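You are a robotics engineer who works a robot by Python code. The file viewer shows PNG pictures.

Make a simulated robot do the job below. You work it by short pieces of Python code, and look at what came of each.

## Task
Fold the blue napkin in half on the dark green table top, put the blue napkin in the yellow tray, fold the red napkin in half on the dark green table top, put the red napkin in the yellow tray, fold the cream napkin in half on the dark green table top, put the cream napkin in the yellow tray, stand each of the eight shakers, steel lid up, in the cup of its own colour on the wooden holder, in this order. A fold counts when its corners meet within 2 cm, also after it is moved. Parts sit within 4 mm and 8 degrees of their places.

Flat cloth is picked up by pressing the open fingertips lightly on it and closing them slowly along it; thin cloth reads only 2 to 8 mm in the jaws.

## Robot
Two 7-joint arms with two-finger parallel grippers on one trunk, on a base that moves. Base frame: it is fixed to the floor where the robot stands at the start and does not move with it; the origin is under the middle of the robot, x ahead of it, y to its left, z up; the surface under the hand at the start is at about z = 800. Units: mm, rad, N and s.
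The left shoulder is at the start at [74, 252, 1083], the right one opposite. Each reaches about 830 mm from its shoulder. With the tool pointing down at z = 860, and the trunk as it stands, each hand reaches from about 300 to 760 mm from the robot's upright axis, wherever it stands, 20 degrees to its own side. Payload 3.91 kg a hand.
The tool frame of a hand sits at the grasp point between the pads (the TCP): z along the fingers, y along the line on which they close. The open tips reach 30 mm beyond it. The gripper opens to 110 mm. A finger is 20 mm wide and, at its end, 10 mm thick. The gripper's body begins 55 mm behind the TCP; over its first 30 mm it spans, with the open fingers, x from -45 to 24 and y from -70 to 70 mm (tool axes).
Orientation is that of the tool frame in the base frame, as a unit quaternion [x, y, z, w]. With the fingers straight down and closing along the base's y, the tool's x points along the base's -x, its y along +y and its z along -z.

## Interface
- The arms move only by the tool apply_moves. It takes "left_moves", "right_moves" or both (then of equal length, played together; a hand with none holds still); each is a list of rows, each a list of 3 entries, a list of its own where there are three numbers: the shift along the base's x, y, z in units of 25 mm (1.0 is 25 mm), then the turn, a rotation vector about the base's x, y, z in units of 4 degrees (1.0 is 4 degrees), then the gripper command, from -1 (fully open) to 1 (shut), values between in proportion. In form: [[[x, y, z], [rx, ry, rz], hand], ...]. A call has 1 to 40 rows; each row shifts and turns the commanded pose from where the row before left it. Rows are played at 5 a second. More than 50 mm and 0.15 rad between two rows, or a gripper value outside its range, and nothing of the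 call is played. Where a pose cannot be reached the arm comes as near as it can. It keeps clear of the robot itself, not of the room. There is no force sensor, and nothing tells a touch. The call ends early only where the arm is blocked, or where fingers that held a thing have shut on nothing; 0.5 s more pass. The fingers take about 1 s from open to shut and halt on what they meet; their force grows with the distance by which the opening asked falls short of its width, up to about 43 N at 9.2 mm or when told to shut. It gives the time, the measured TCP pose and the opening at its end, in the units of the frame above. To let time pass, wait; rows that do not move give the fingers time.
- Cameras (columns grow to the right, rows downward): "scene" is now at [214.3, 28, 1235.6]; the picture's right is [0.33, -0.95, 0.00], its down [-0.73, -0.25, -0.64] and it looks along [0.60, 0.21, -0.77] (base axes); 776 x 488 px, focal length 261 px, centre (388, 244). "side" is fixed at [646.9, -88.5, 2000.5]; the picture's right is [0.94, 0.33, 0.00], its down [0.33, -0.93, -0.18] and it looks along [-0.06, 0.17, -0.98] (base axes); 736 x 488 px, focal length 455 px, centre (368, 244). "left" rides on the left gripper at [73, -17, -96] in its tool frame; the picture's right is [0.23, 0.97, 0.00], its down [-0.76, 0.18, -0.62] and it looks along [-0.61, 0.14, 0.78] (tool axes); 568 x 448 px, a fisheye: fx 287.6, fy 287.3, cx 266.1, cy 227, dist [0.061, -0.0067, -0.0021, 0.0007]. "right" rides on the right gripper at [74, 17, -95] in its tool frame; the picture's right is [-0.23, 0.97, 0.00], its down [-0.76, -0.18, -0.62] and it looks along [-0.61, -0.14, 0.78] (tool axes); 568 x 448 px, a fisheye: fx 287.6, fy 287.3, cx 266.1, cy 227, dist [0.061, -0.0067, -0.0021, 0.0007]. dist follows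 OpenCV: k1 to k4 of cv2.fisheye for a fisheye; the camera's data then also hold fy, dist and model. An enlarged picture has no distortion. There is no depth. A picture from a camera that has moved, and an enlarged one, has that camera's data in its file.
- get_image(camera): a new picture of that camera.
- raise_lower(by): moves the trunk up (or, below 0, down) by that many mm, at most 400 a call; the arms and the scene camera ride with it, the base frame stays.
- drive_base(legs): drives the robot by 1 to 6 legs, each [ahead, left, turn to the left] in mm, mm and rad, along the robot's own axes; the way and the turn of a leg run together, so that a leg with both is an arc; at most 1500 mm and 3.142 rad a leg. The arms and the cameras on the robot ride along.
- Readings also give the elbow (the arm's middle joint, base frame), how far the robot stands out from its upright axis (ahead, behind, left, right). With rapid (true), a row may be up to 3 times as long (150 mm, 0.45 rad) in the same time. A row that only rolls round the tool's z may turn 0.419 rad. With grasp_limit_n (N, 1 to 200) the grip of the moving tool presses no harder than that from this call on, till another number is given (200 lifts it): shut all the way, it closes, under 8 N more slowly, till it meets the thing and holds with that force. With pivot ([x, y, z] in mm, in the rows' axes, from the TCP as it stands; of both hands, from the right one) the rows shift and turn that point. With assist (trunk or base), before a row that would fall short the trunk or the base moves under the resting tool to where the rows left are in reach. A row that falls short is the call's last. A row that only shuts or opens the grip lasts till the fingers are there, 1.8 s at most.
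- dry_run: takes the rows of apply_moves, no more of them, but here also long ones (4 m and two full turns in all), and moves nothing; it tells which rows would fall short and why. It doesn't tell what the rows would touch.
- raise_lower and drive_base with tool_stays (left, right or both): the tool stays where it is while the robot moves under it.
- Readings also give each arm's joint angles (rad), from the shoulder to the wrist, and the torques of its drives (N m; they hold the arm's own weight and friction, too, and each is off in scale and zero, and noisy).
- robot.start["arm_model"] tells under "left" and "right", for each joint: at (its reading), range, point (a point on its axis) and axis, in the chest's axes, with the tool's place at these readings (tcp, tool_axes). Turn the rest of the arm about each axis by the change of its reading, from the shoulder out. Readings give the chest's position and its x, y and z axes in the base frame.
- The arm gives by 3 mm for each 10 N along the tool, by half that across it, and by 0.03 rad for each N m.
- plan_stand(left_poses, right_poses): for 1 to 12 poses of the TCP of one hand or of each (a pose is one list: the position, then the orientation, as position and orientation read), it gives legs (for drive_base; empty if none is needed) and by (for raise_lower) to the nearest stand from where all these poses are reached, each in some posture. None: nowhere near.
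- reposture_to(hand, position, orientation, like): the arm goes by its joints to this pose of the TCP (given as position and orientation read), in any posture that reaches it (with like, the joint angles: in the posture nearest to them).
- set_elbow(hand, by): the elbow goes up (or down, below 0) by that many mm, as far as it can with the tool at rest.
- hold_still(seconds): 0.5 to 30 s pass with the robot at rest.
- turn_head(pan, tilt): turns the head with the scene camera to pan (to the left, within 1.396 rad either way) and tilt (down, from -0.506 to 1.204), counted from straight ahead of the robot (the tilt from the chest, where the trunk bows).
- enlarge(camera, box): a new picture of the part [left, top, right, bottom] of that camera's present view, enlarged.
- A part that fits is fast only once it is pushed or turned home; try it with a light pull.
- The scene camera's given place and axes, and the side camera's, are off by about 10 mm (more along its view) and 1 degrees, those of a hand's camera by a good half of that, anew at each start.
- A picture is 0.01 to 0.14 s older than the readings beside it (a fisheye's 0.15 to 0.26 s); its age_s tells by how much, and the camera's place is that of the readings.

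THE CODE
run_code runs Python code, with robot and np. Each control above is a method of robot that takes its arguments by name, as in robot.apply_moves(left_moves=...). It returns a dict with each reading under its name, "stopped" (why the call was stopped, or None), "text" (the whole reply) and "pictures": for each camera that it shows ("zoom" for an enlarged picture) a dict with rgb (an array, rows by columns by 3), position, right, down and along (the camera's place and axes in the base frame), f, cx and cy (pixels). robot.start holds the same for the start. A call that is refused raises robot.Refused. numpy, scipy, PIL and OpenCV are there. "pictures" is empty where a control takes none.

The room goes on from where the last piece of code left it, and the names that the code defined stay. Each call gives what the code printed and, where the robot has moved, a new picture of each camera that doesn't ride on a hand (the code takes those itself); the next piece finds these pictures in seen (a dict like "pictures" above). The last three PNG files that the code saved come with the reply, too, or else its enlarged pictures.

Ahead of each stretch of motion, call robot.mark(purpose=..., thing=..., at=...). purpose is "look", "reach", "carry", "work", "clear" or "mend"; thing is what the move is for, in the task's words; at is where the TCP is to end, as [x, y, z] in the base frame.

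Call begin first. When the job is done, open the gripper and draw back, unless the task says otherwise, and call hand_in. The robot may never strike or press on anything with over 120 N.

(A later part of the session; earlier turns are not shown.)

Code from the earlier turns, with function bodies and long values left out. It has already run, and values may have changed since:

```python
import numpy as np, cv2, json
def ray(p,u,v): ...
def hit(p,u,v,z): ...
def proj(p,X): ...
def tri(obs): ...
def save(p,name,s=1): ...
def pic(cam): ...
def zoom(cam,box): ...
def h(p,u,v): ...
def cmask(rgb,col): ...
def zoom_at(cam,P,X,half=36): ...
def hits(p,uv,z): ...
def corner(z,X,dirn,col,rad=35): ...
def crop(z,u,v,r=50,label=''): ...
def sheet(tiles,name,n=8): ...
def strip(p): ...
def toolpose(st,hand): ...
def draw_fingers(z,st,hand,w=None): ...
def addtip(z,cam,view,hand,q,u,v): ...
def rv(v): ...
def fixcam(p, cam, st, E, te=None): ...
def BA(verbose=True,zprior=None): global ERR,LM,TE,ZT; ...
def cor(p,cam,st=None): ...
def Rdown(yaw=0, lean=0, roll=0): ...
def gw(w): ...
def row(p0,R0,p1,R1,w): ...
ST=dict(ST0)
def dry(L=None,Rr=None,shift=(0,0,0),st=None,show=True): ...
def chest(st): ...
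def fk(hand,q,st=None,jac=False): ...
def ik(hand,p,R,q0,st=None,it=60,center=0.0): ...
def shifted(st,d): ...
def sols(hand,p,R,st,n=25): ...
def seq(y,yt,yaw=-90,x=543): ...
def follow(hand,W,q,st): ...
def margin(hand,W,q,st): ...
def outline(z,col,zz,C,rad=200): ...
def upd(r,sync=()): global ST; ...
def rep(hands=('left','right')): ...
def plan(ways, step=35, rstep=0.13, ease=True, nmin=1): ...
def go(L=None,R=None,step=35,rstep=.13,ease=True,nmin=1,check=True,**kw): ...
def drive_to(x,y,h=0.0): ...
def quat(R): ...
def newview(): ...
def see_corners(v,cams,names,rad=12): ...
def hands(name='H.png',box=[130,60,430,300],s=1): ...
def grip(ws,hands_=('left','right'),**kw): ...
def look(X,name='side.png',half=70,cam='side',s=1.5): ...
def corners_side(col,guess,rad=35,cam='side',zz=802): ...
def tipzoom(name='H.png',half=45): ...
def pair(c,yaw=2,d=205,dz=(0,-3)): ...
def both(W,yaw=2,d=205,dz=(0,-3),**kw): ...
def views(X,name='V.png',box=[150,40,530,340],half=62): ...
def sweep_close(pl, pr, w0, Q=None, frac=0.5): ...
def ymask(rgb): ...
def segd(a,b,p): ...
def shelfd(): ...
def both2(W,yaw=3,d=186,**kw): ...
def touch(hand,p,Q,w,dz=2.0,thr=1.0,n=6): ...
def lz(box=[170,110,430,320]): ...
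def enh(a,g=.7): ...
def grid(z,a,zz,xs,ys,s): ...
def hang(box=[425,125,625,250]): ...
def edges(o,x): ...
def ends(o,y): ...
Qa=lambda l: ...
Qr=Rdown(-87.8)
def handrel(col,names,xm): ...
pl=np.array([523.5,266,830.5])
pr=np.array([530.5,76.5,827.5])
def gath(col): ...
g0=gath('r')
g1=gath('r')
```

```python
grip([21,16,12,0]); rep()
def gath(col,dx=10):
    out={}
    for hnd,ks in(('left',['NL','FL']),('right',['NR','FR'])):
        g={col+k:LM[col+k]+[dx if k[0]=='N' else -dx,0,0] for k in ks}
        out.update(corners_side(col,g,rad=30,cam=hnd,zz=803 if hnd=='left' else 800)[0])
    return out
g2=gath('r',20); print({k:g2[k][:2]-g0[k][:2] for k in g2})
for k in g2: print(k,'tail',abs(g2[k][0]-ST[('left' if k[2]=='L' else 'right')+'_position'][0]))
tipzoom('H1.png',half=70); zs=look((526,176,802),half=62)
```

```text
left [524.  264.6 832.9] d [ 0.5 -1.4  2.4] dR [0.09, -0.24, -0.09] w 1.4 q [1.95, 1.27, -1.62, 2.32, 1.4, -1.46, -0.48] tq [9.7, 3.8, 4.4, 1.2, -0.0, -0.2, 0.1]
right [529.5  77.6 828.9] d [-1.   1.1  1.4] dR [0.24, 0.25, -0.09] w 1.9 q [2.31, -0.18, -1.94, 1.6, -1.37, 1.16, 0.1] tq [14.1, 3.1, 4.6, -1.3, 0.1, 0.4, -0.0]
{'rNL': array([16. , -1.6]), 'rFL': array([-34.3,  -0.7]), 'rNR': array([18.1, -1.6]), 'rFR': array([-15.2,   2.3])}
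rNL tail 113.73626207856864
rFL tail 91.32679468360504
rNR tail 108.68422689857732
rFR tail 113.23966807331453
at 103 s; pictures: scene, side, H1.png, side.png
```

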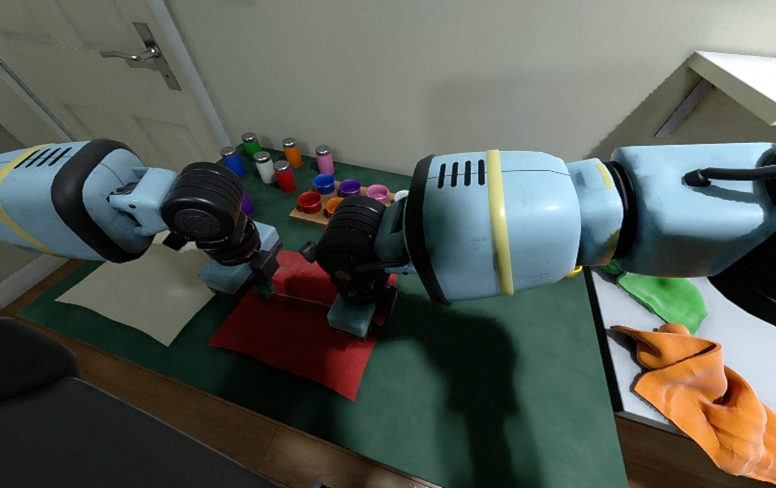

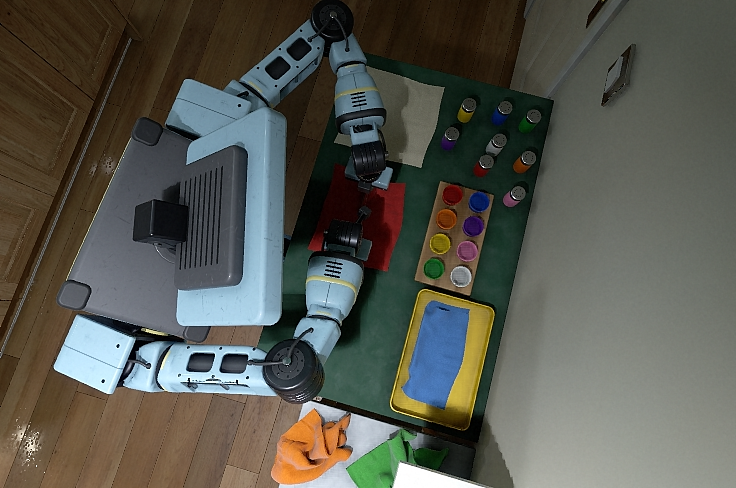

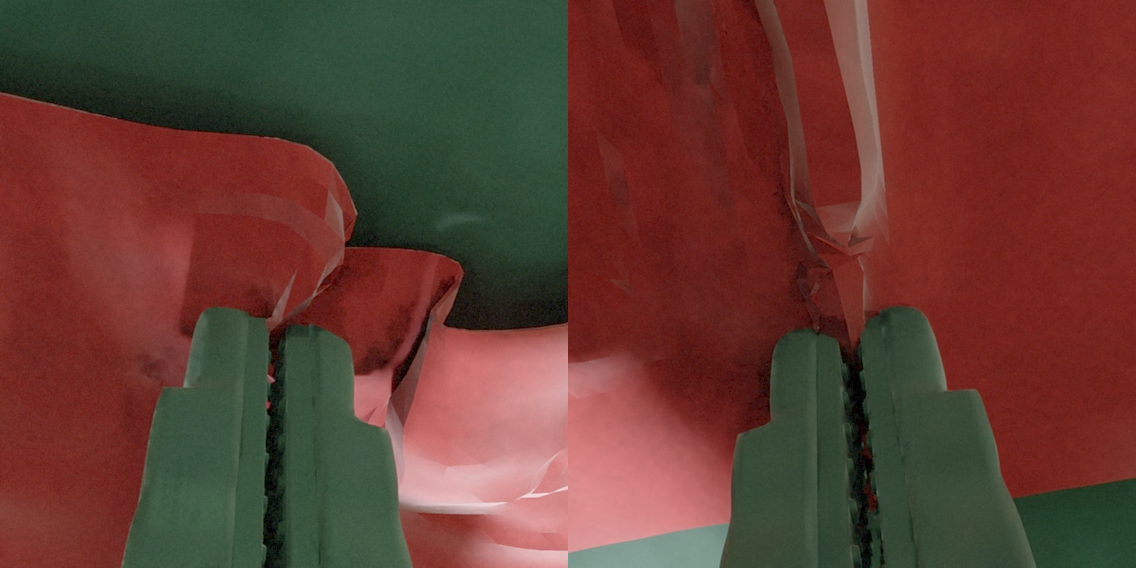

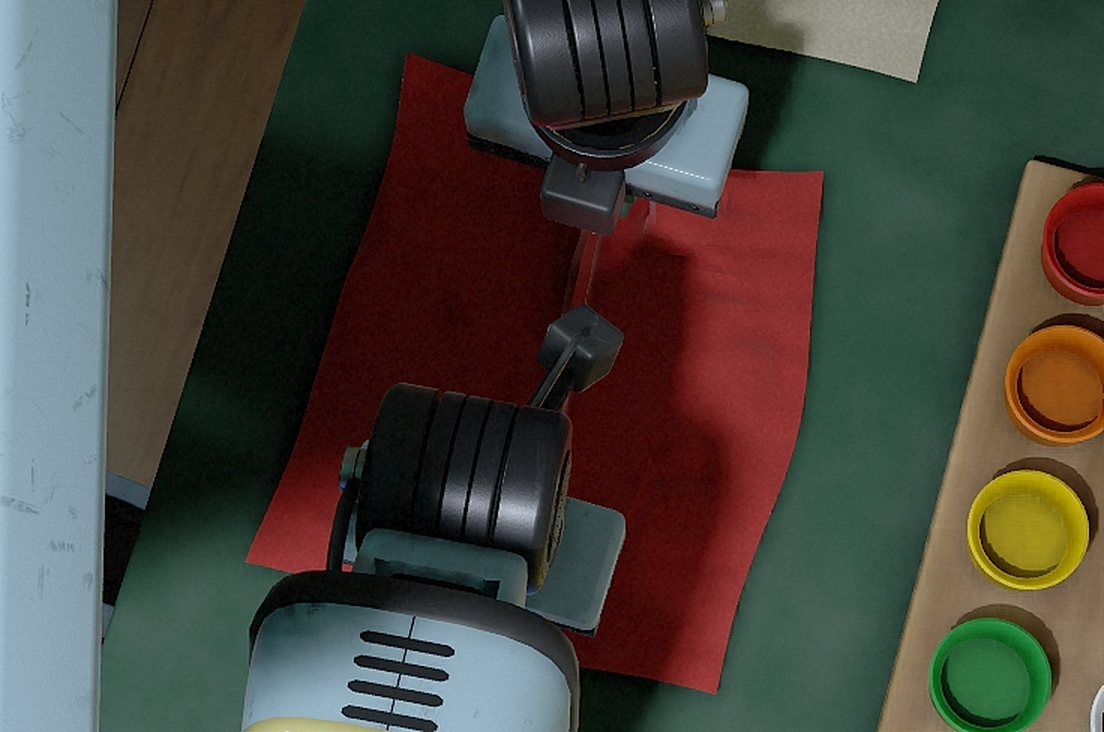

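```python
robot.mark(purpose='work',thing='red napkin',at=[520,266,837])
def lay_table(xl,yl,xr,yr,yaw,xf,top=968,leanl=-12):
    Q=lambda l:Rdown(-90+yaw,l); dx=xr-xl
    prof=[(xl+3,858,0),(xl+55,928,8),(xf+128,top,18),(xf+120,top-22,18),(xf+64,889,9),(xf,837,0)]
    L=[((x,yl,z),Q(l if i<4 else l+leanl*(i-3)/2),0) for i,(x,z,l) in enumerate(prof)]
    R=[((x+dx,yr,z-3.5),Q(l),0) for x,z,l in prof]
    go(L=L[:3],R=R[:3],step=16); rep()
    Lc,Rc,zsc=hang([230,150,480,330])
    return L[3:],R[3:],Lc,Rc,zsc
Lw,Rw,Lc,Rc,zsc=lay_table(523.5,265.5,530.5,77.5,2.2,520)
```

```text
left [649.  264.7 967.5] d [ 1.  -0.8 -0.5] dR [0.08, 0.01, 0.11] w 1.4 q [2.16, 1.13, -1.42, 2.08, 1.43, -1.55, -0.59] tq [14.1, 1.3, 7.0, -0.5, -0.3, 0.1, 0.1]
right [654.6  77.7 964.2] d [-0.4  0.2 -0.3] dR [0.1, 0.02, 0.03] w 1.9 q [2.52, -0.16, -1.86, 1.38, -1.41, 1.29, -0.11] tq [17.8, 5.5, 5.6, -3.6, -0.4, 0.2, -0.0]
at 108 s; pictures: scene, side, H.png, c.png
```

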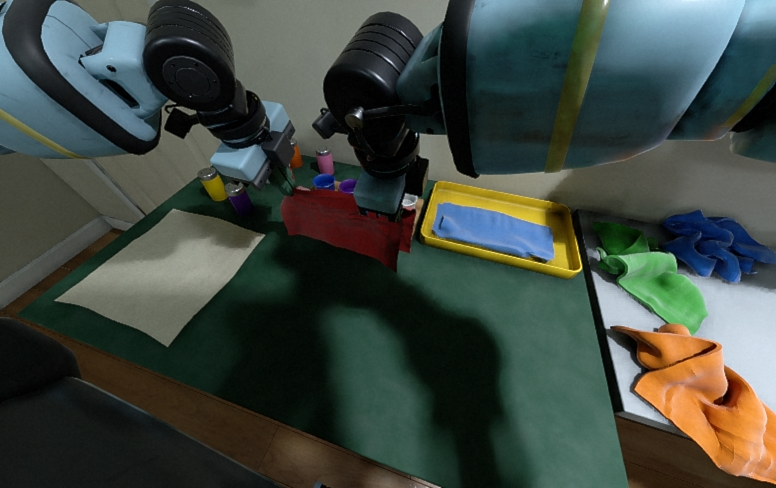

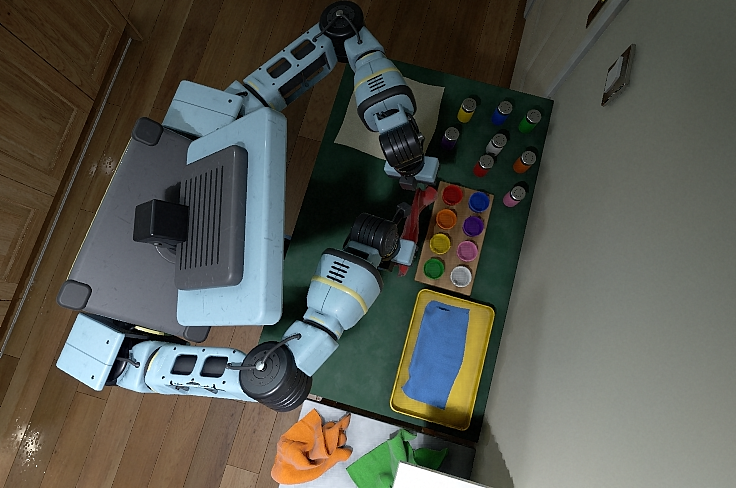

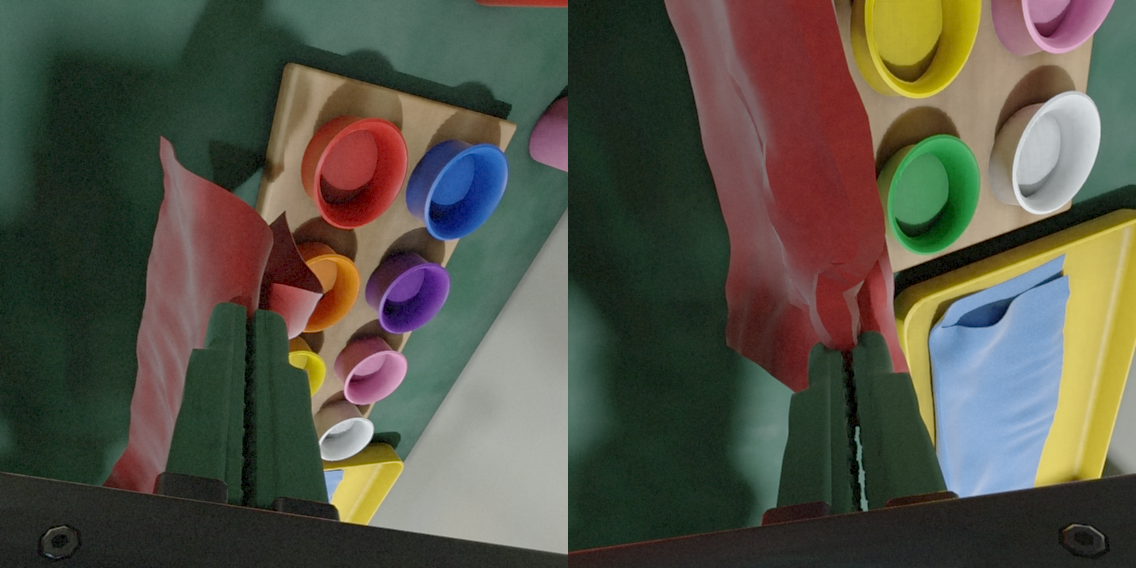

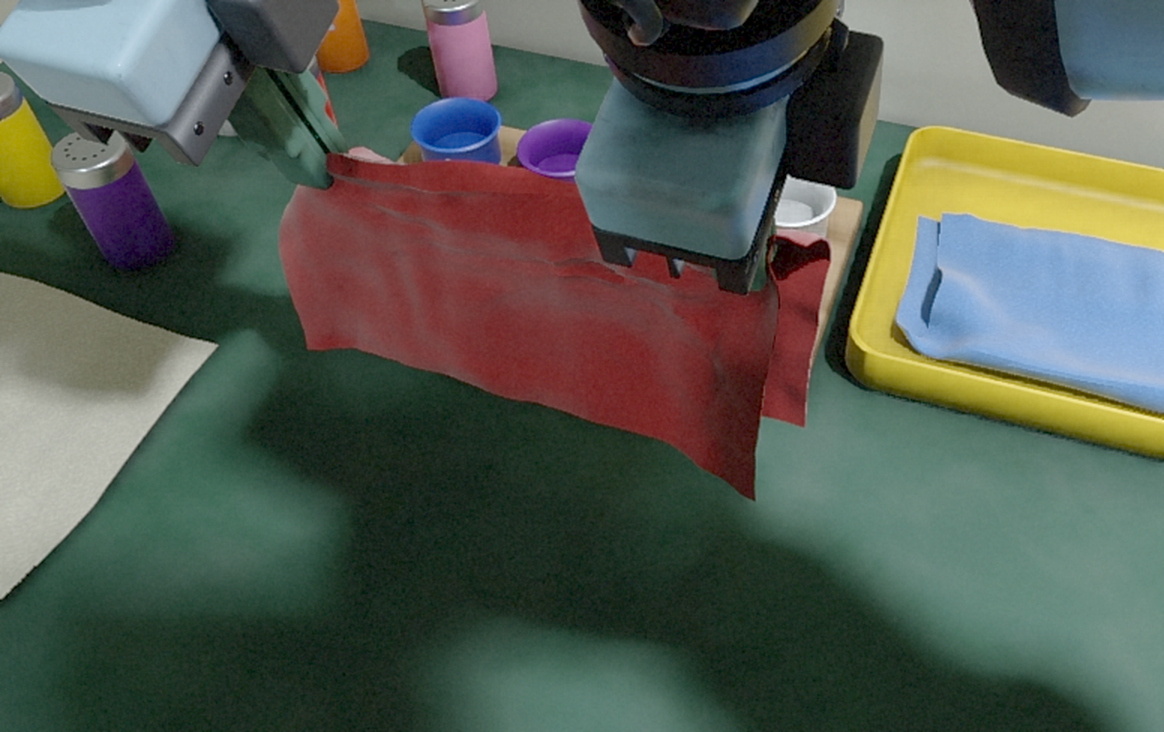

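```python
go(L=Lw,R=Rw,step=13); rep()
hl,hr,zs=views((580,172,802),box=[190,60,530,340],half=62)
```

```text
left [520.6 264.9 837. ] d [ 0.6 -0.6  0. ] dR [-0.06, -0.14, 0.09] w 1.4 q [1.98, 1.2, -1.62, 2.19, 1.61, -1.57, -0.54] tq [13.0, 2.6, 5.5, 0.7, 0.3, -0.5, 0.1]
right [526.9  78.1 833.4] d [-0.1  0.6 -0.1] dR [-0.0, 0.16, 0.07] w 1.9 q [2.31, -0.18, -1.93, 1.61, -1.37, 1.18, 0.11] tq [14.7, 2.9, 5.6, -1.5, 0.4, 0.6, -0.1]
at 113 s; pictures: scene, side, H.png, side.png
```

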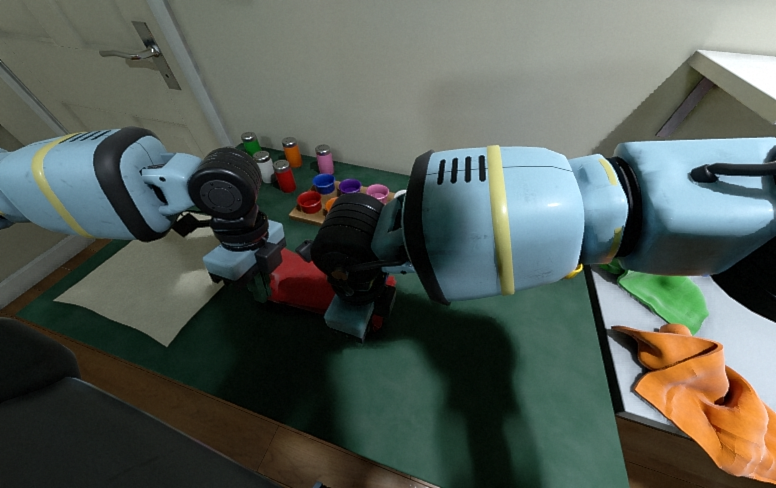

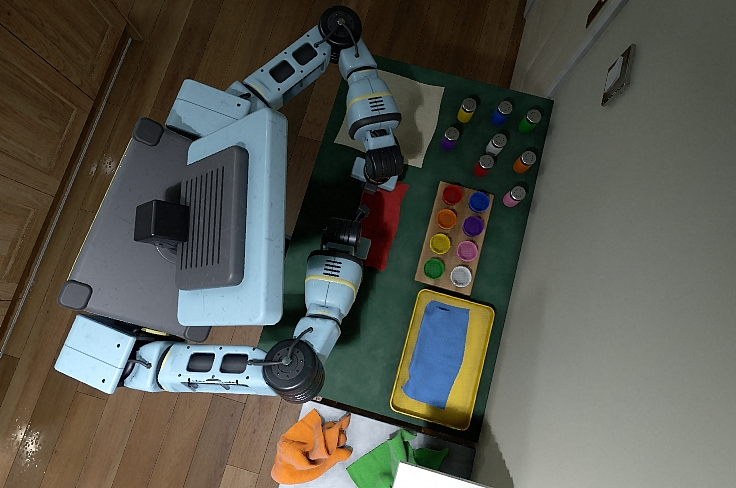

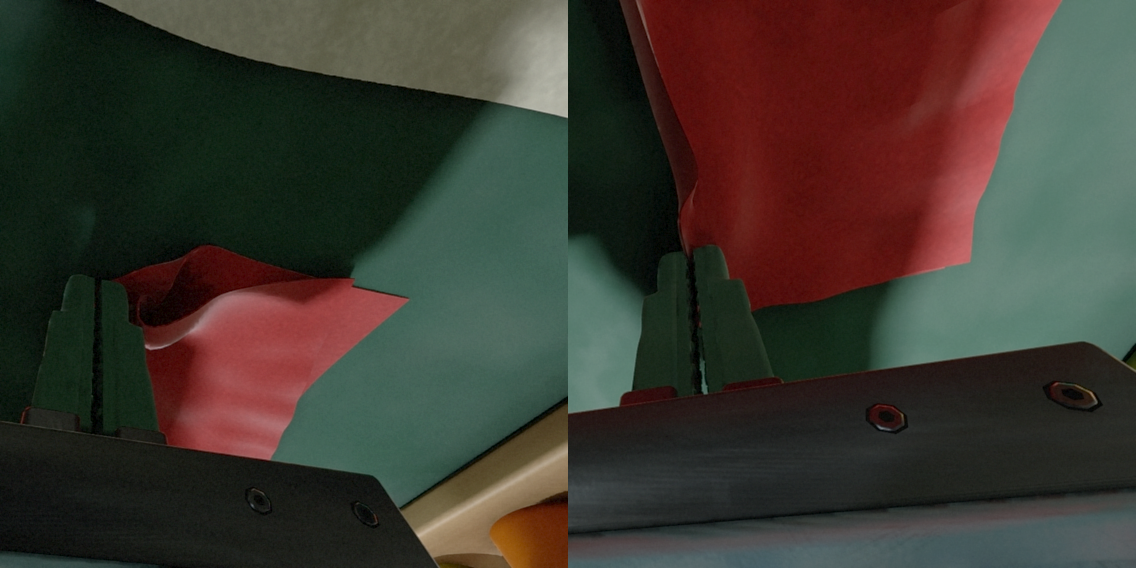

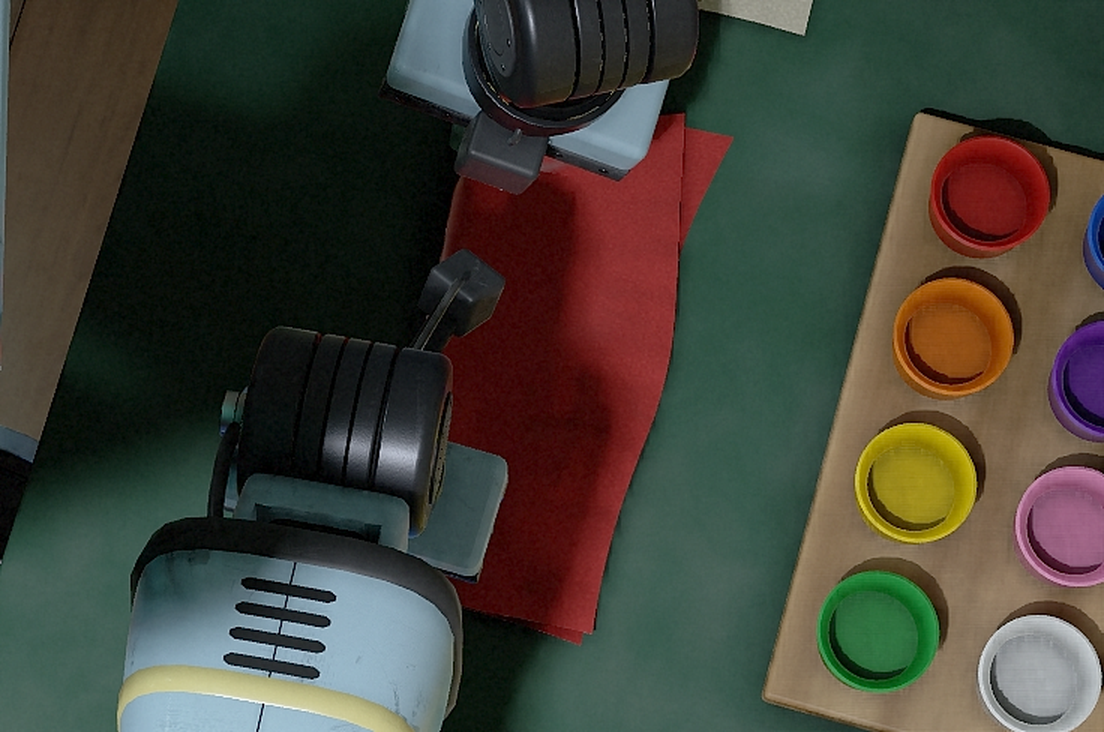

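```python
robot.mark(purpose='clear',thing='red napkin',at=[535,268,880])
grip([20],('left',))
go(L=[((524,265.5,862),Rdown(-87.8,-8),20),((540,270,882),Rdown(-87.8,0),20)],step=12); rep(('left',))
hl=cor(zoom('left',[190,110,470,330]),'left',ST); save(enh(hl['rgb']),'H.png',1.7); zs=look((580,172,802),half=62)
za=cor(zoom('scene',[230,210,350,320]),'scene'); save(enh(za['rgb']),'c.png',1.3)
```

```text
left [540.5 269.  882.2] d [ 0.5 -1.   0.2] dR [-0.08, -0.24, 0.07] w 20.4 q [2.05, 1.26, -1.54, 2.28, 1.54, -1.56, -0.52] tq [12.3, 1.1, 6.1, 0.6, 0.1, 0.0, 0.2]
at 115 s; pictures: scene, side, H.png, side.png, c.png
```

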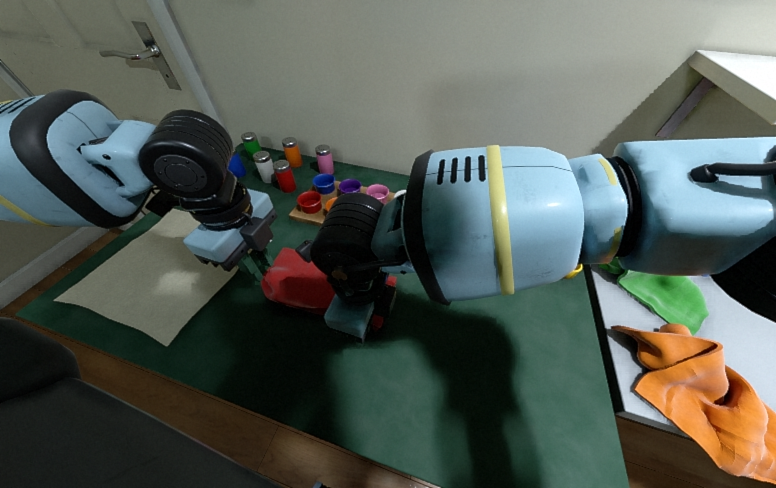

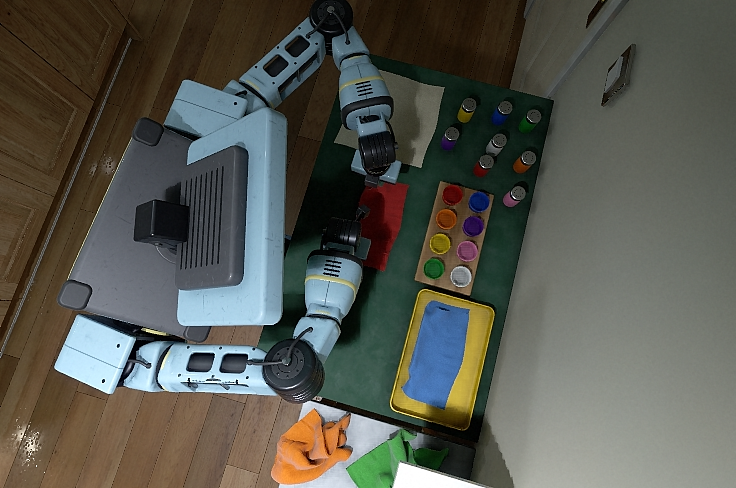

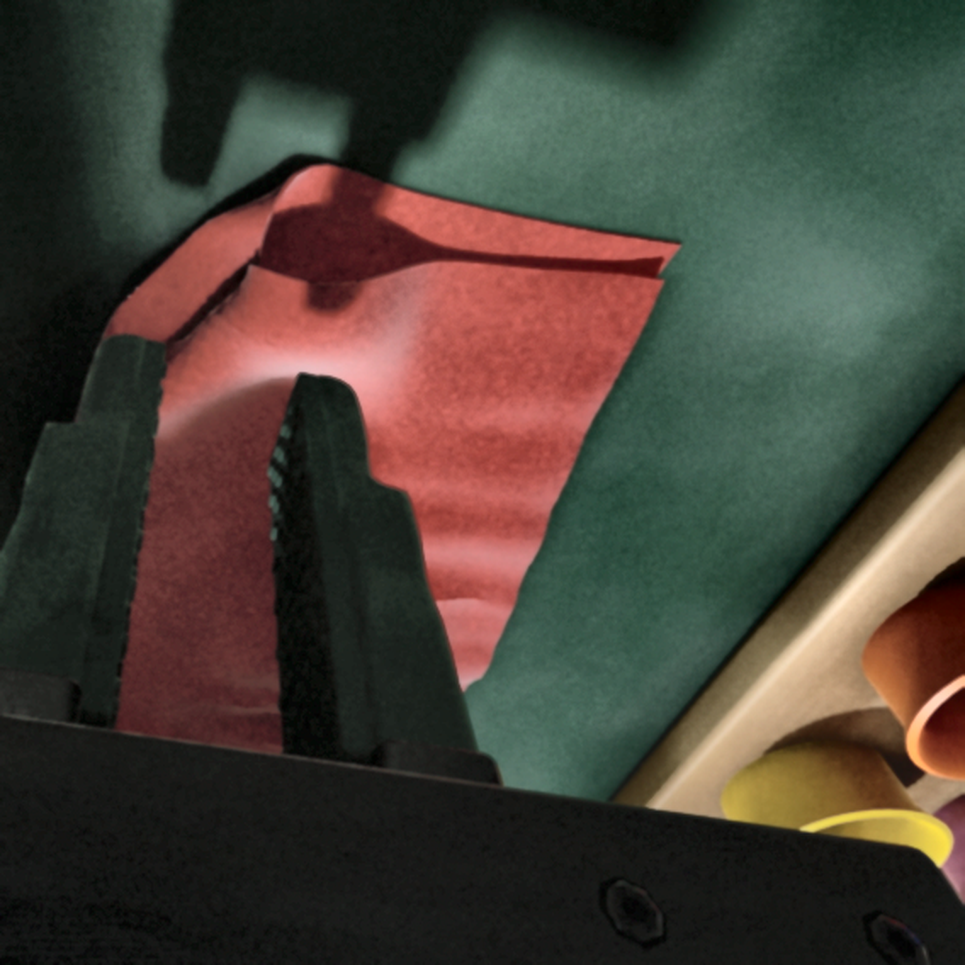

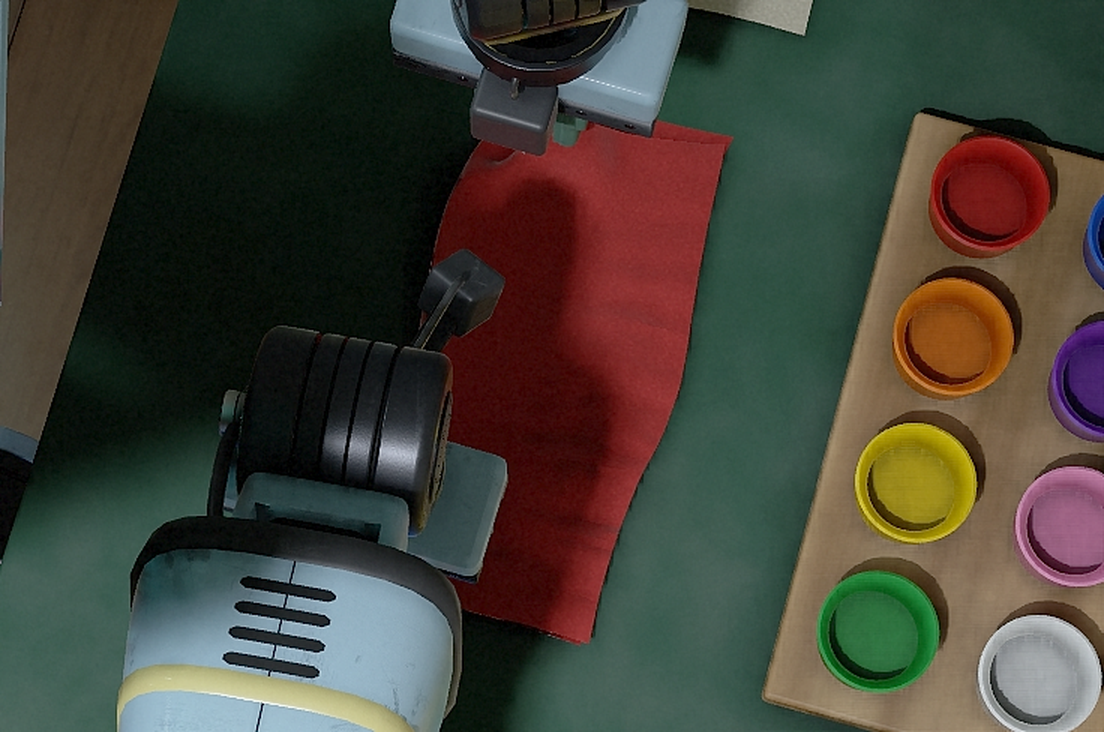

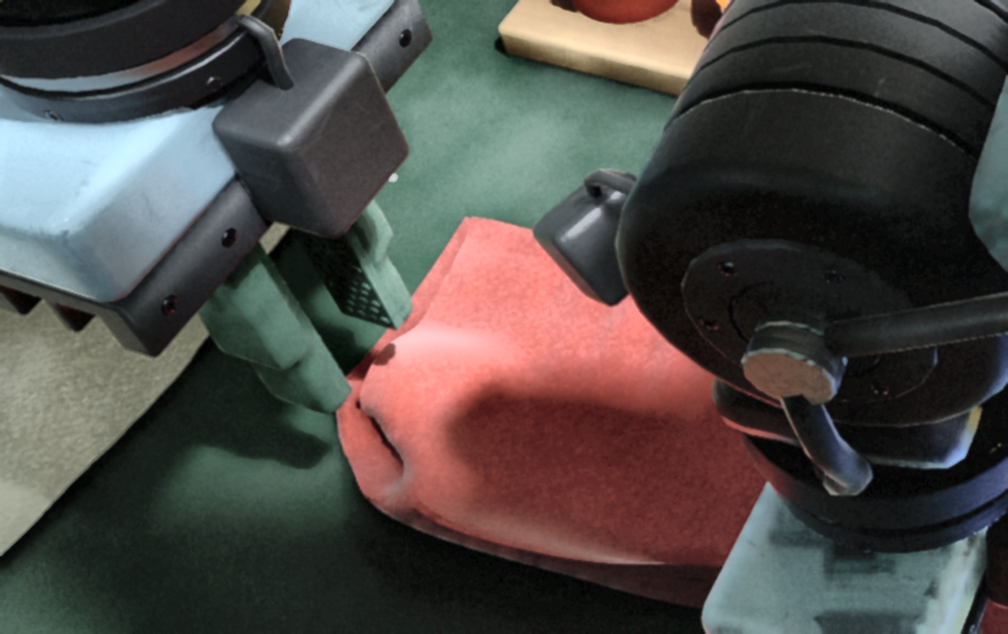

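```python
cl=hit(zs,729/1.5,141/1.5,804); cr=hit(zs,588/1.5,641/1.5,804); print(cl,cr,hit(zs,606/1.5,565/1.5,804))
robot.mark(purpose='clear',thing='red napkin',at=[630,82,870])
grip([20],('right',))
go(L=[((570,278,884),Qr,26),((cl[0]-6,cl[1]-5,872),Qr,30)],R=[((532,78,872),Qr,24),((cr[0]-6,cr[1]+35,869),Qr,30)],step=22); rep()
hl,hr,zs=views((580,172,802),box=[120,60,440,340],half=62)
```

```text
[622.9 298.4 804. ] [634.2  58.8 804. ] [631.   93.7 804. ]
left [617.7 292.6 871.8] d [ 0.8 -0.8 -0.2] dR [-0.16, -0.0, 0.07] w 30.5 q [2.05, 1.15, -1.57, 1.97, 1.53, -1.53, -0.71] tq [15.2, 1.5, 7.1, 0.8, 0.2, 0.0, 0.1]
right [628.1  93.5 868.6] d [-0.1 -0.3 -0.4] dR [-0.09, 0.24, 0.07] w 30.7 q [2.24, -0.22, -1.84, 1.18, -1.33, 1.35, -0.25] tq [18.6, 2.6, 6.1, -1.7, 0.0, -0.0, -0.0]
at 118 s; pictures: scene, side, H.png, side.png
```

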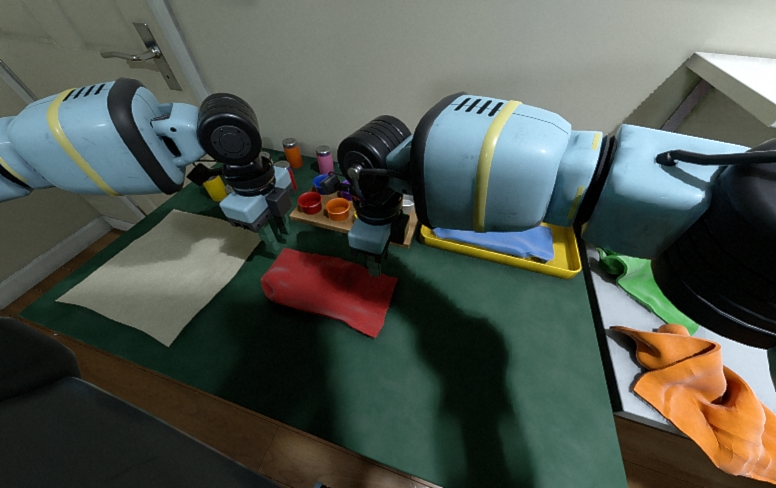

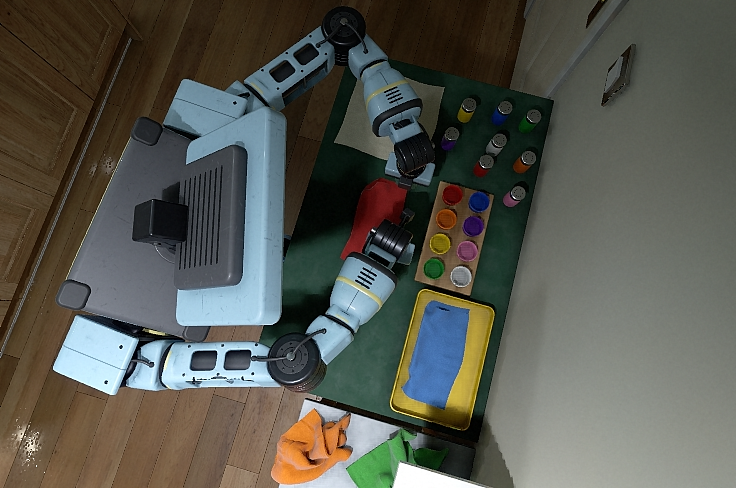

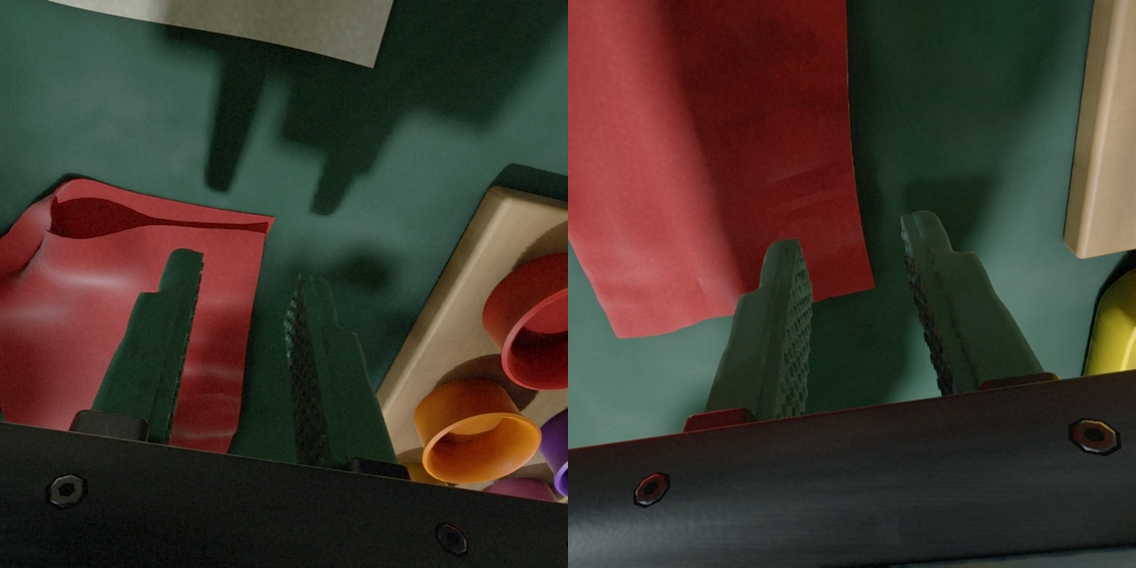

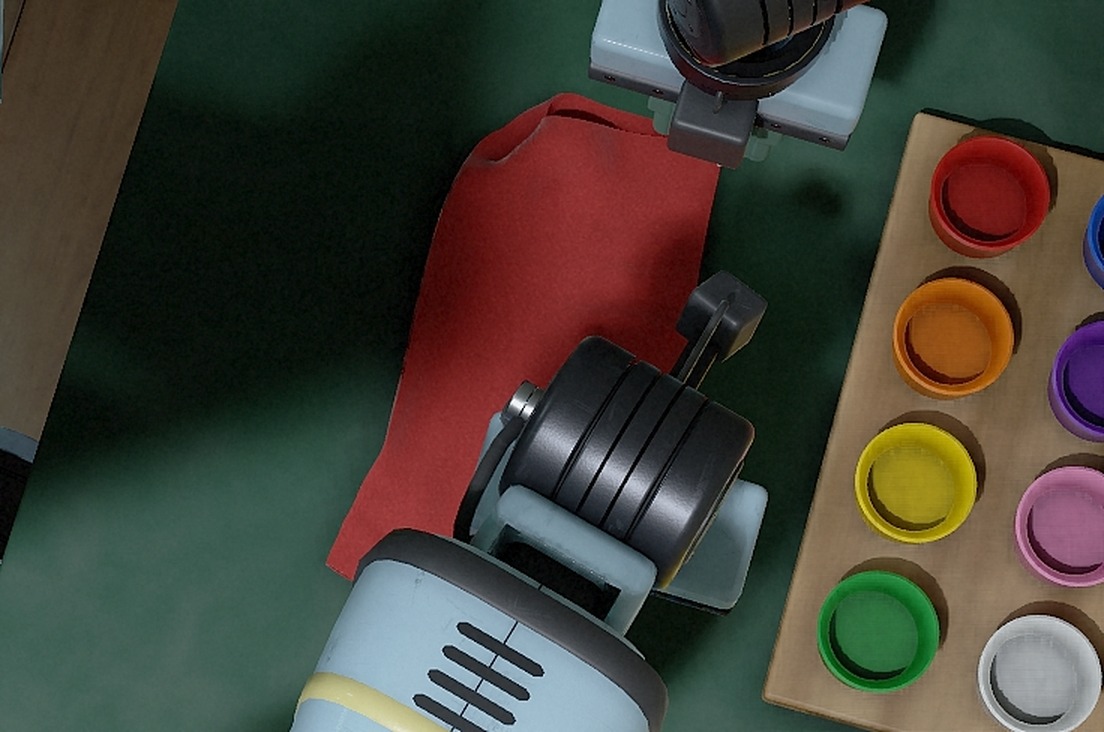

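```python
print('L top',hit(hl,266,233,807),'L bot',hit(hl,275,217,803),'edge',hit(hl,257,290,805))
print('R',hit(hr,875-568,288,802),'edge',[hit(hr,u-568,v,802) for u,v in((862,220),(853,160),(848,90))],'crease end',hit(hr,617-568,338,803))
Pl=cor(pic('left'),'left',ST); Pr=cor(pic('right'),'right',ST)
a=zoom_at('left',Pl,np.array([620,298,803.]),half=35); b=zoom_at('right',Pr,np.array([630,62,801.]),half=45)
save(np.hstack([enh(a['rgb']),enh(b['rgb'])]),'H.png')
za=cor(zoom('scene',[250,235,410,345]),'scene'); save(enh(za['rgb']),'c.png',1.5)
```

```text
L top [623.2 297.4 807. ] L bot [625.3 303.1 803. ] edge [627.1 270.2 805. ]
R [633.9  55.  802. ] edge [array([632.1,  87.3, 802. ]), array([631.6, 110.4, 802. ]), array([633. , 132.3, 802. ])] crease end [507.1  48.6 803. ]
at 118 s; pictures: H.png, c.png
```

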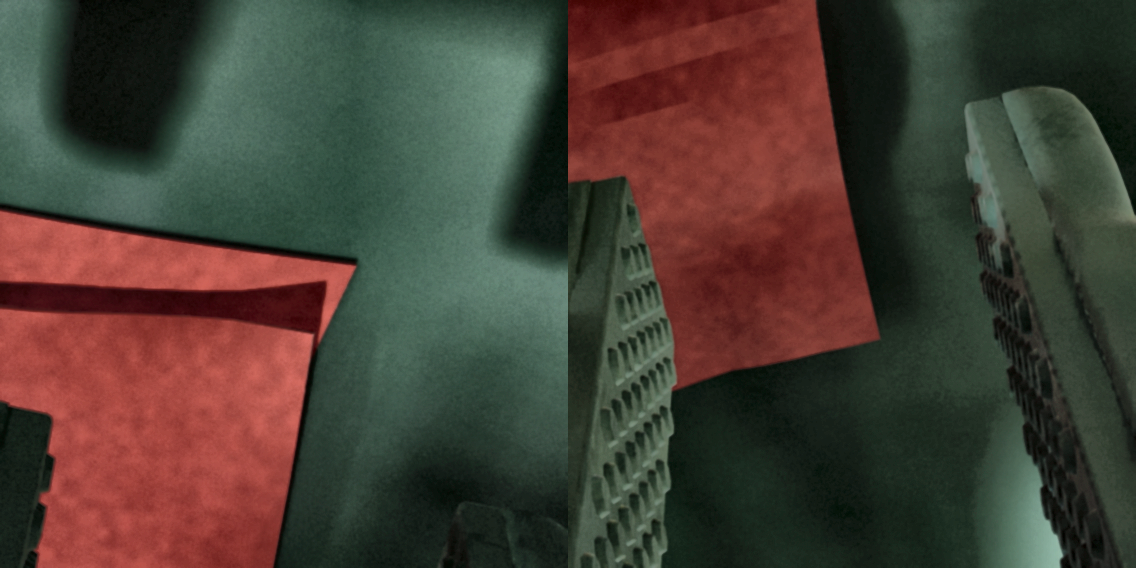

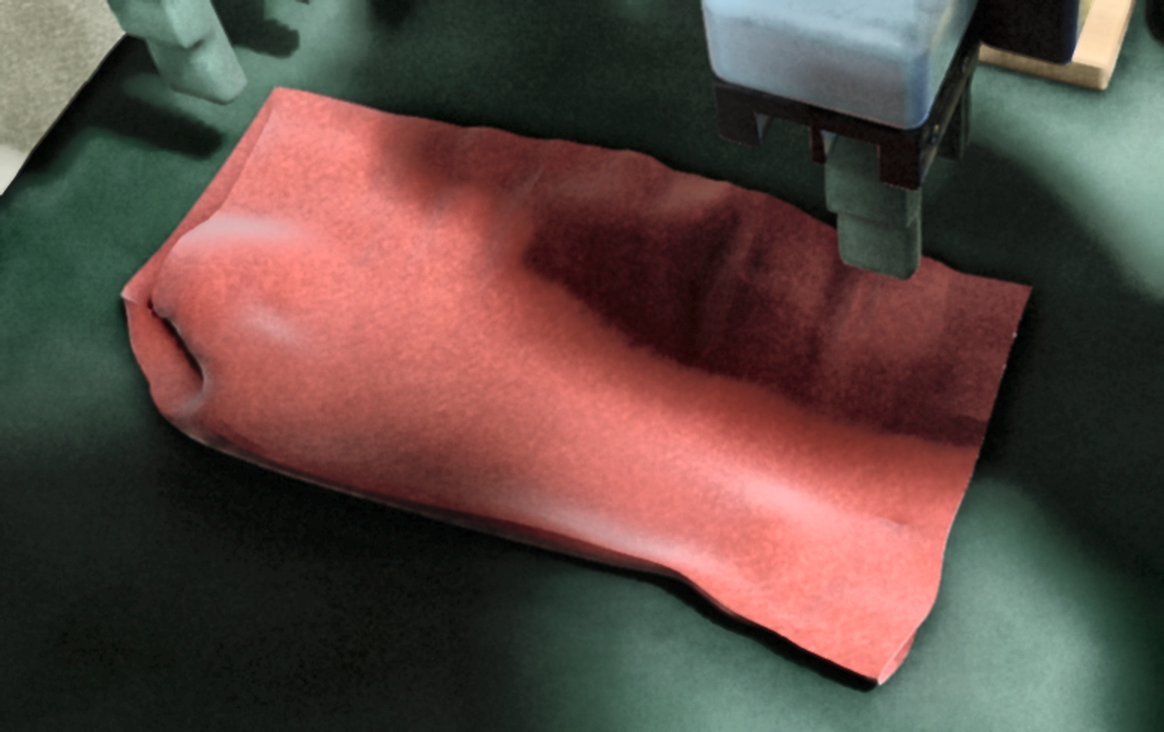

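```python
robot.mark(purpose='reach',thing='red napkin',at=[621,299,831])
pl=np.array([621.,299,830.8]); pr=np.array([629.,92.5,827.0])
go(L=[(pl+[0,0,10],Qr,30),(pl,Qr,30)],R=[(pr+[0,0,10],Qr,30),(pr,Qr,30)],step=9); rep()
grip([25,20,16,12,0]); rep(); tipzoom('H.png',half=60)
```

```text
left [621.2 298.7 833.6] d [ 0.2 -0.3  2.8] dR [-0.32, -0.01, 0.07] w 30.5 q [1.97, 1.14, -1.59, 1.93, 1.47, -1.45, -0.74] tq [11.8, 1.3, 5.1, 0.4, 0.2, 0.2, 0.1]
right [628.5  92.9 829.3] d [-0.5  0.4  2.3] dR [-0.17, 0.32, 0.23] w 30.7 q [2.17, -0.24, -1.88, 1.16, -1.38, 1.3, -0.25] tq [16.6, 1.4, 5.0, -1.3, 0.1, -0.1, 0.0]
left [621.2 298.3 833.6] d [ 0.2 -0.7  2.8] dR [-0.32, -0.01, 0.07] w 0.0 q [1.97, 1.14, -1.58, 1.93, 1.47, -1.45, -0.74] tq [12.8, 2.2, 5.3, 0.1, -0.2, 0.4, 0.1]
right [629.6  92.8 830.5] d [0.6 0.3 3.5] dR [0.17, -0.16, -0.26] w 6.2 q [2.17, -0.23, -1.88, 1.17, -1.38, 1.3, -0.24] tq [14.4, 0.8, 3.9, -0.5, 0.4, 0.4, -0.0]
at 126 s; pictures: scene, side, H.png
```

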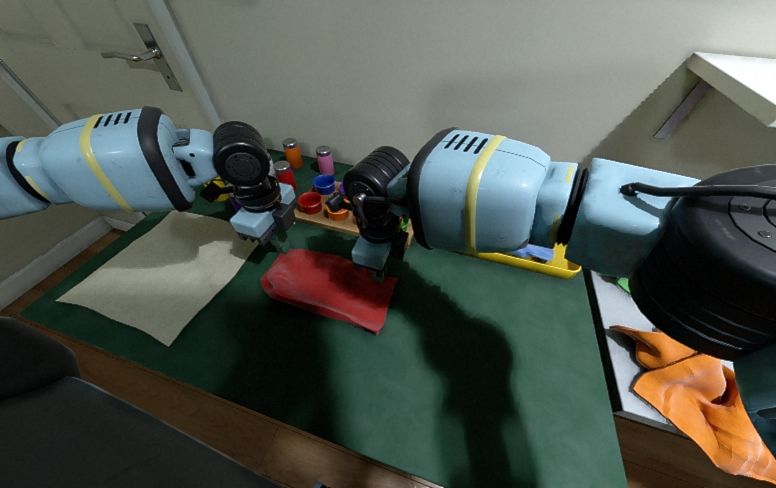

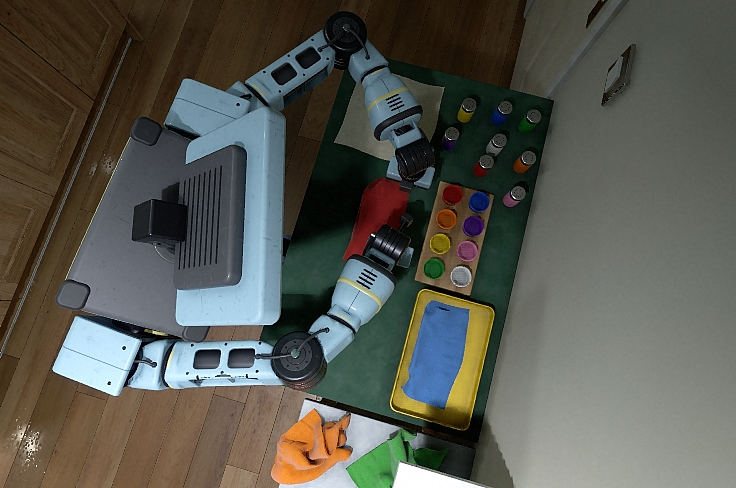

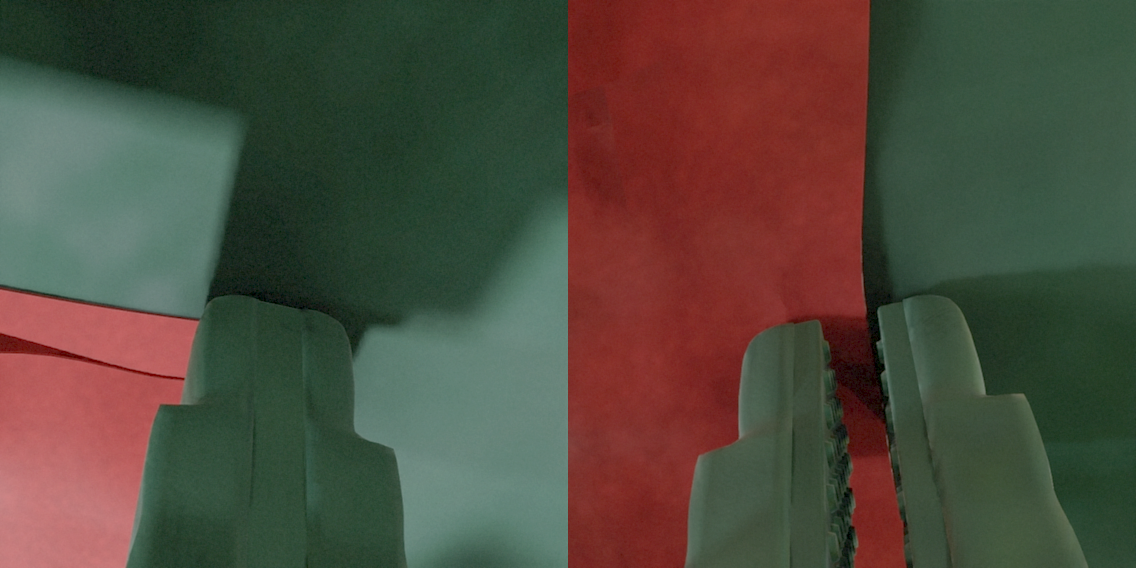

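```python
robot.mark(purpose='mend',thing='red napkin',at=[528,264,878])
go(L=[(pl+[0,0,2.8],Qr,0)],R=[(pr+[0,0,2.3],Qr,0)]); rep(('right',))
go(L=[(pl+[0,0,4],Qr,16)],R=[(pr+[0,0,4],Qr,20)])
go(L=[(pl+[-3,-2,40],Qr,24),((580,280,882),Qr,34),((530,266,880),Qr,40)],R=[(pr+[-3,0,40],Qr,24),((580,92,878),Qr,30),((522,90,872),Qr,32)],step=24); rep()
hl=cor(zoom('left',[170,110,450,330]),'left',ST); hr=cor(zoom('right',[170,50,450,290]),'right',ST)
save(np.hstack([grid(hl,enh(hl['rgb']),803,[500,515,530,545,560],list(range(225,315,15)),1.4),grid(hr,enh(hr['rgb']),800,[500,515,530,545],list(range(45,150,15)),1.4)]),'H.png')
za=cor(zoom('scene',[245,235,345,325]),'scene'); save(grid(za,enh(za['rgb']),803,[500,515,530,545,560],list(range(225,315,15)),1.4),'c.png'); zs=look((580,172,802),half=62)
```

```text
right [629.4  92.8 833.4] d [0.4 0.3 4.1] dR [0.41, -0.24, -0.26] w 2.9 q [2.18, -0.23, -1.88, 1.18, -1.38, 1.3, -0.24] tq [14.4, 0.3, 3.4, -0.8, 0.3, 0.3, 0.0]
left [530.3 264.7 880.5] d [ 0.3 -1.3  0.5] dR [0.16, 0.0, 0.07] w 38.9 q [2.08, 1.27, -1.57, 2.32, 1.54, -1.56, -0.48] tq [11.3, 1.0, 6.0, 0.4, 0.3, -0.0, 0.0]
right [521.1  90.1 871.6] d [-0.9  0.1 -0.4] dR [-0.16, -0.17, -0.09] w 30.2 q [2.33, -0.19, -1.82, 1.6, -1.35, 1.28, 0.12] tq [15.7, 3.2, 6.8, -2.0, 0.2, 0.1, -0.1]
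at 129 s; pictures: scene, side, H.png, c.png, side.png
```

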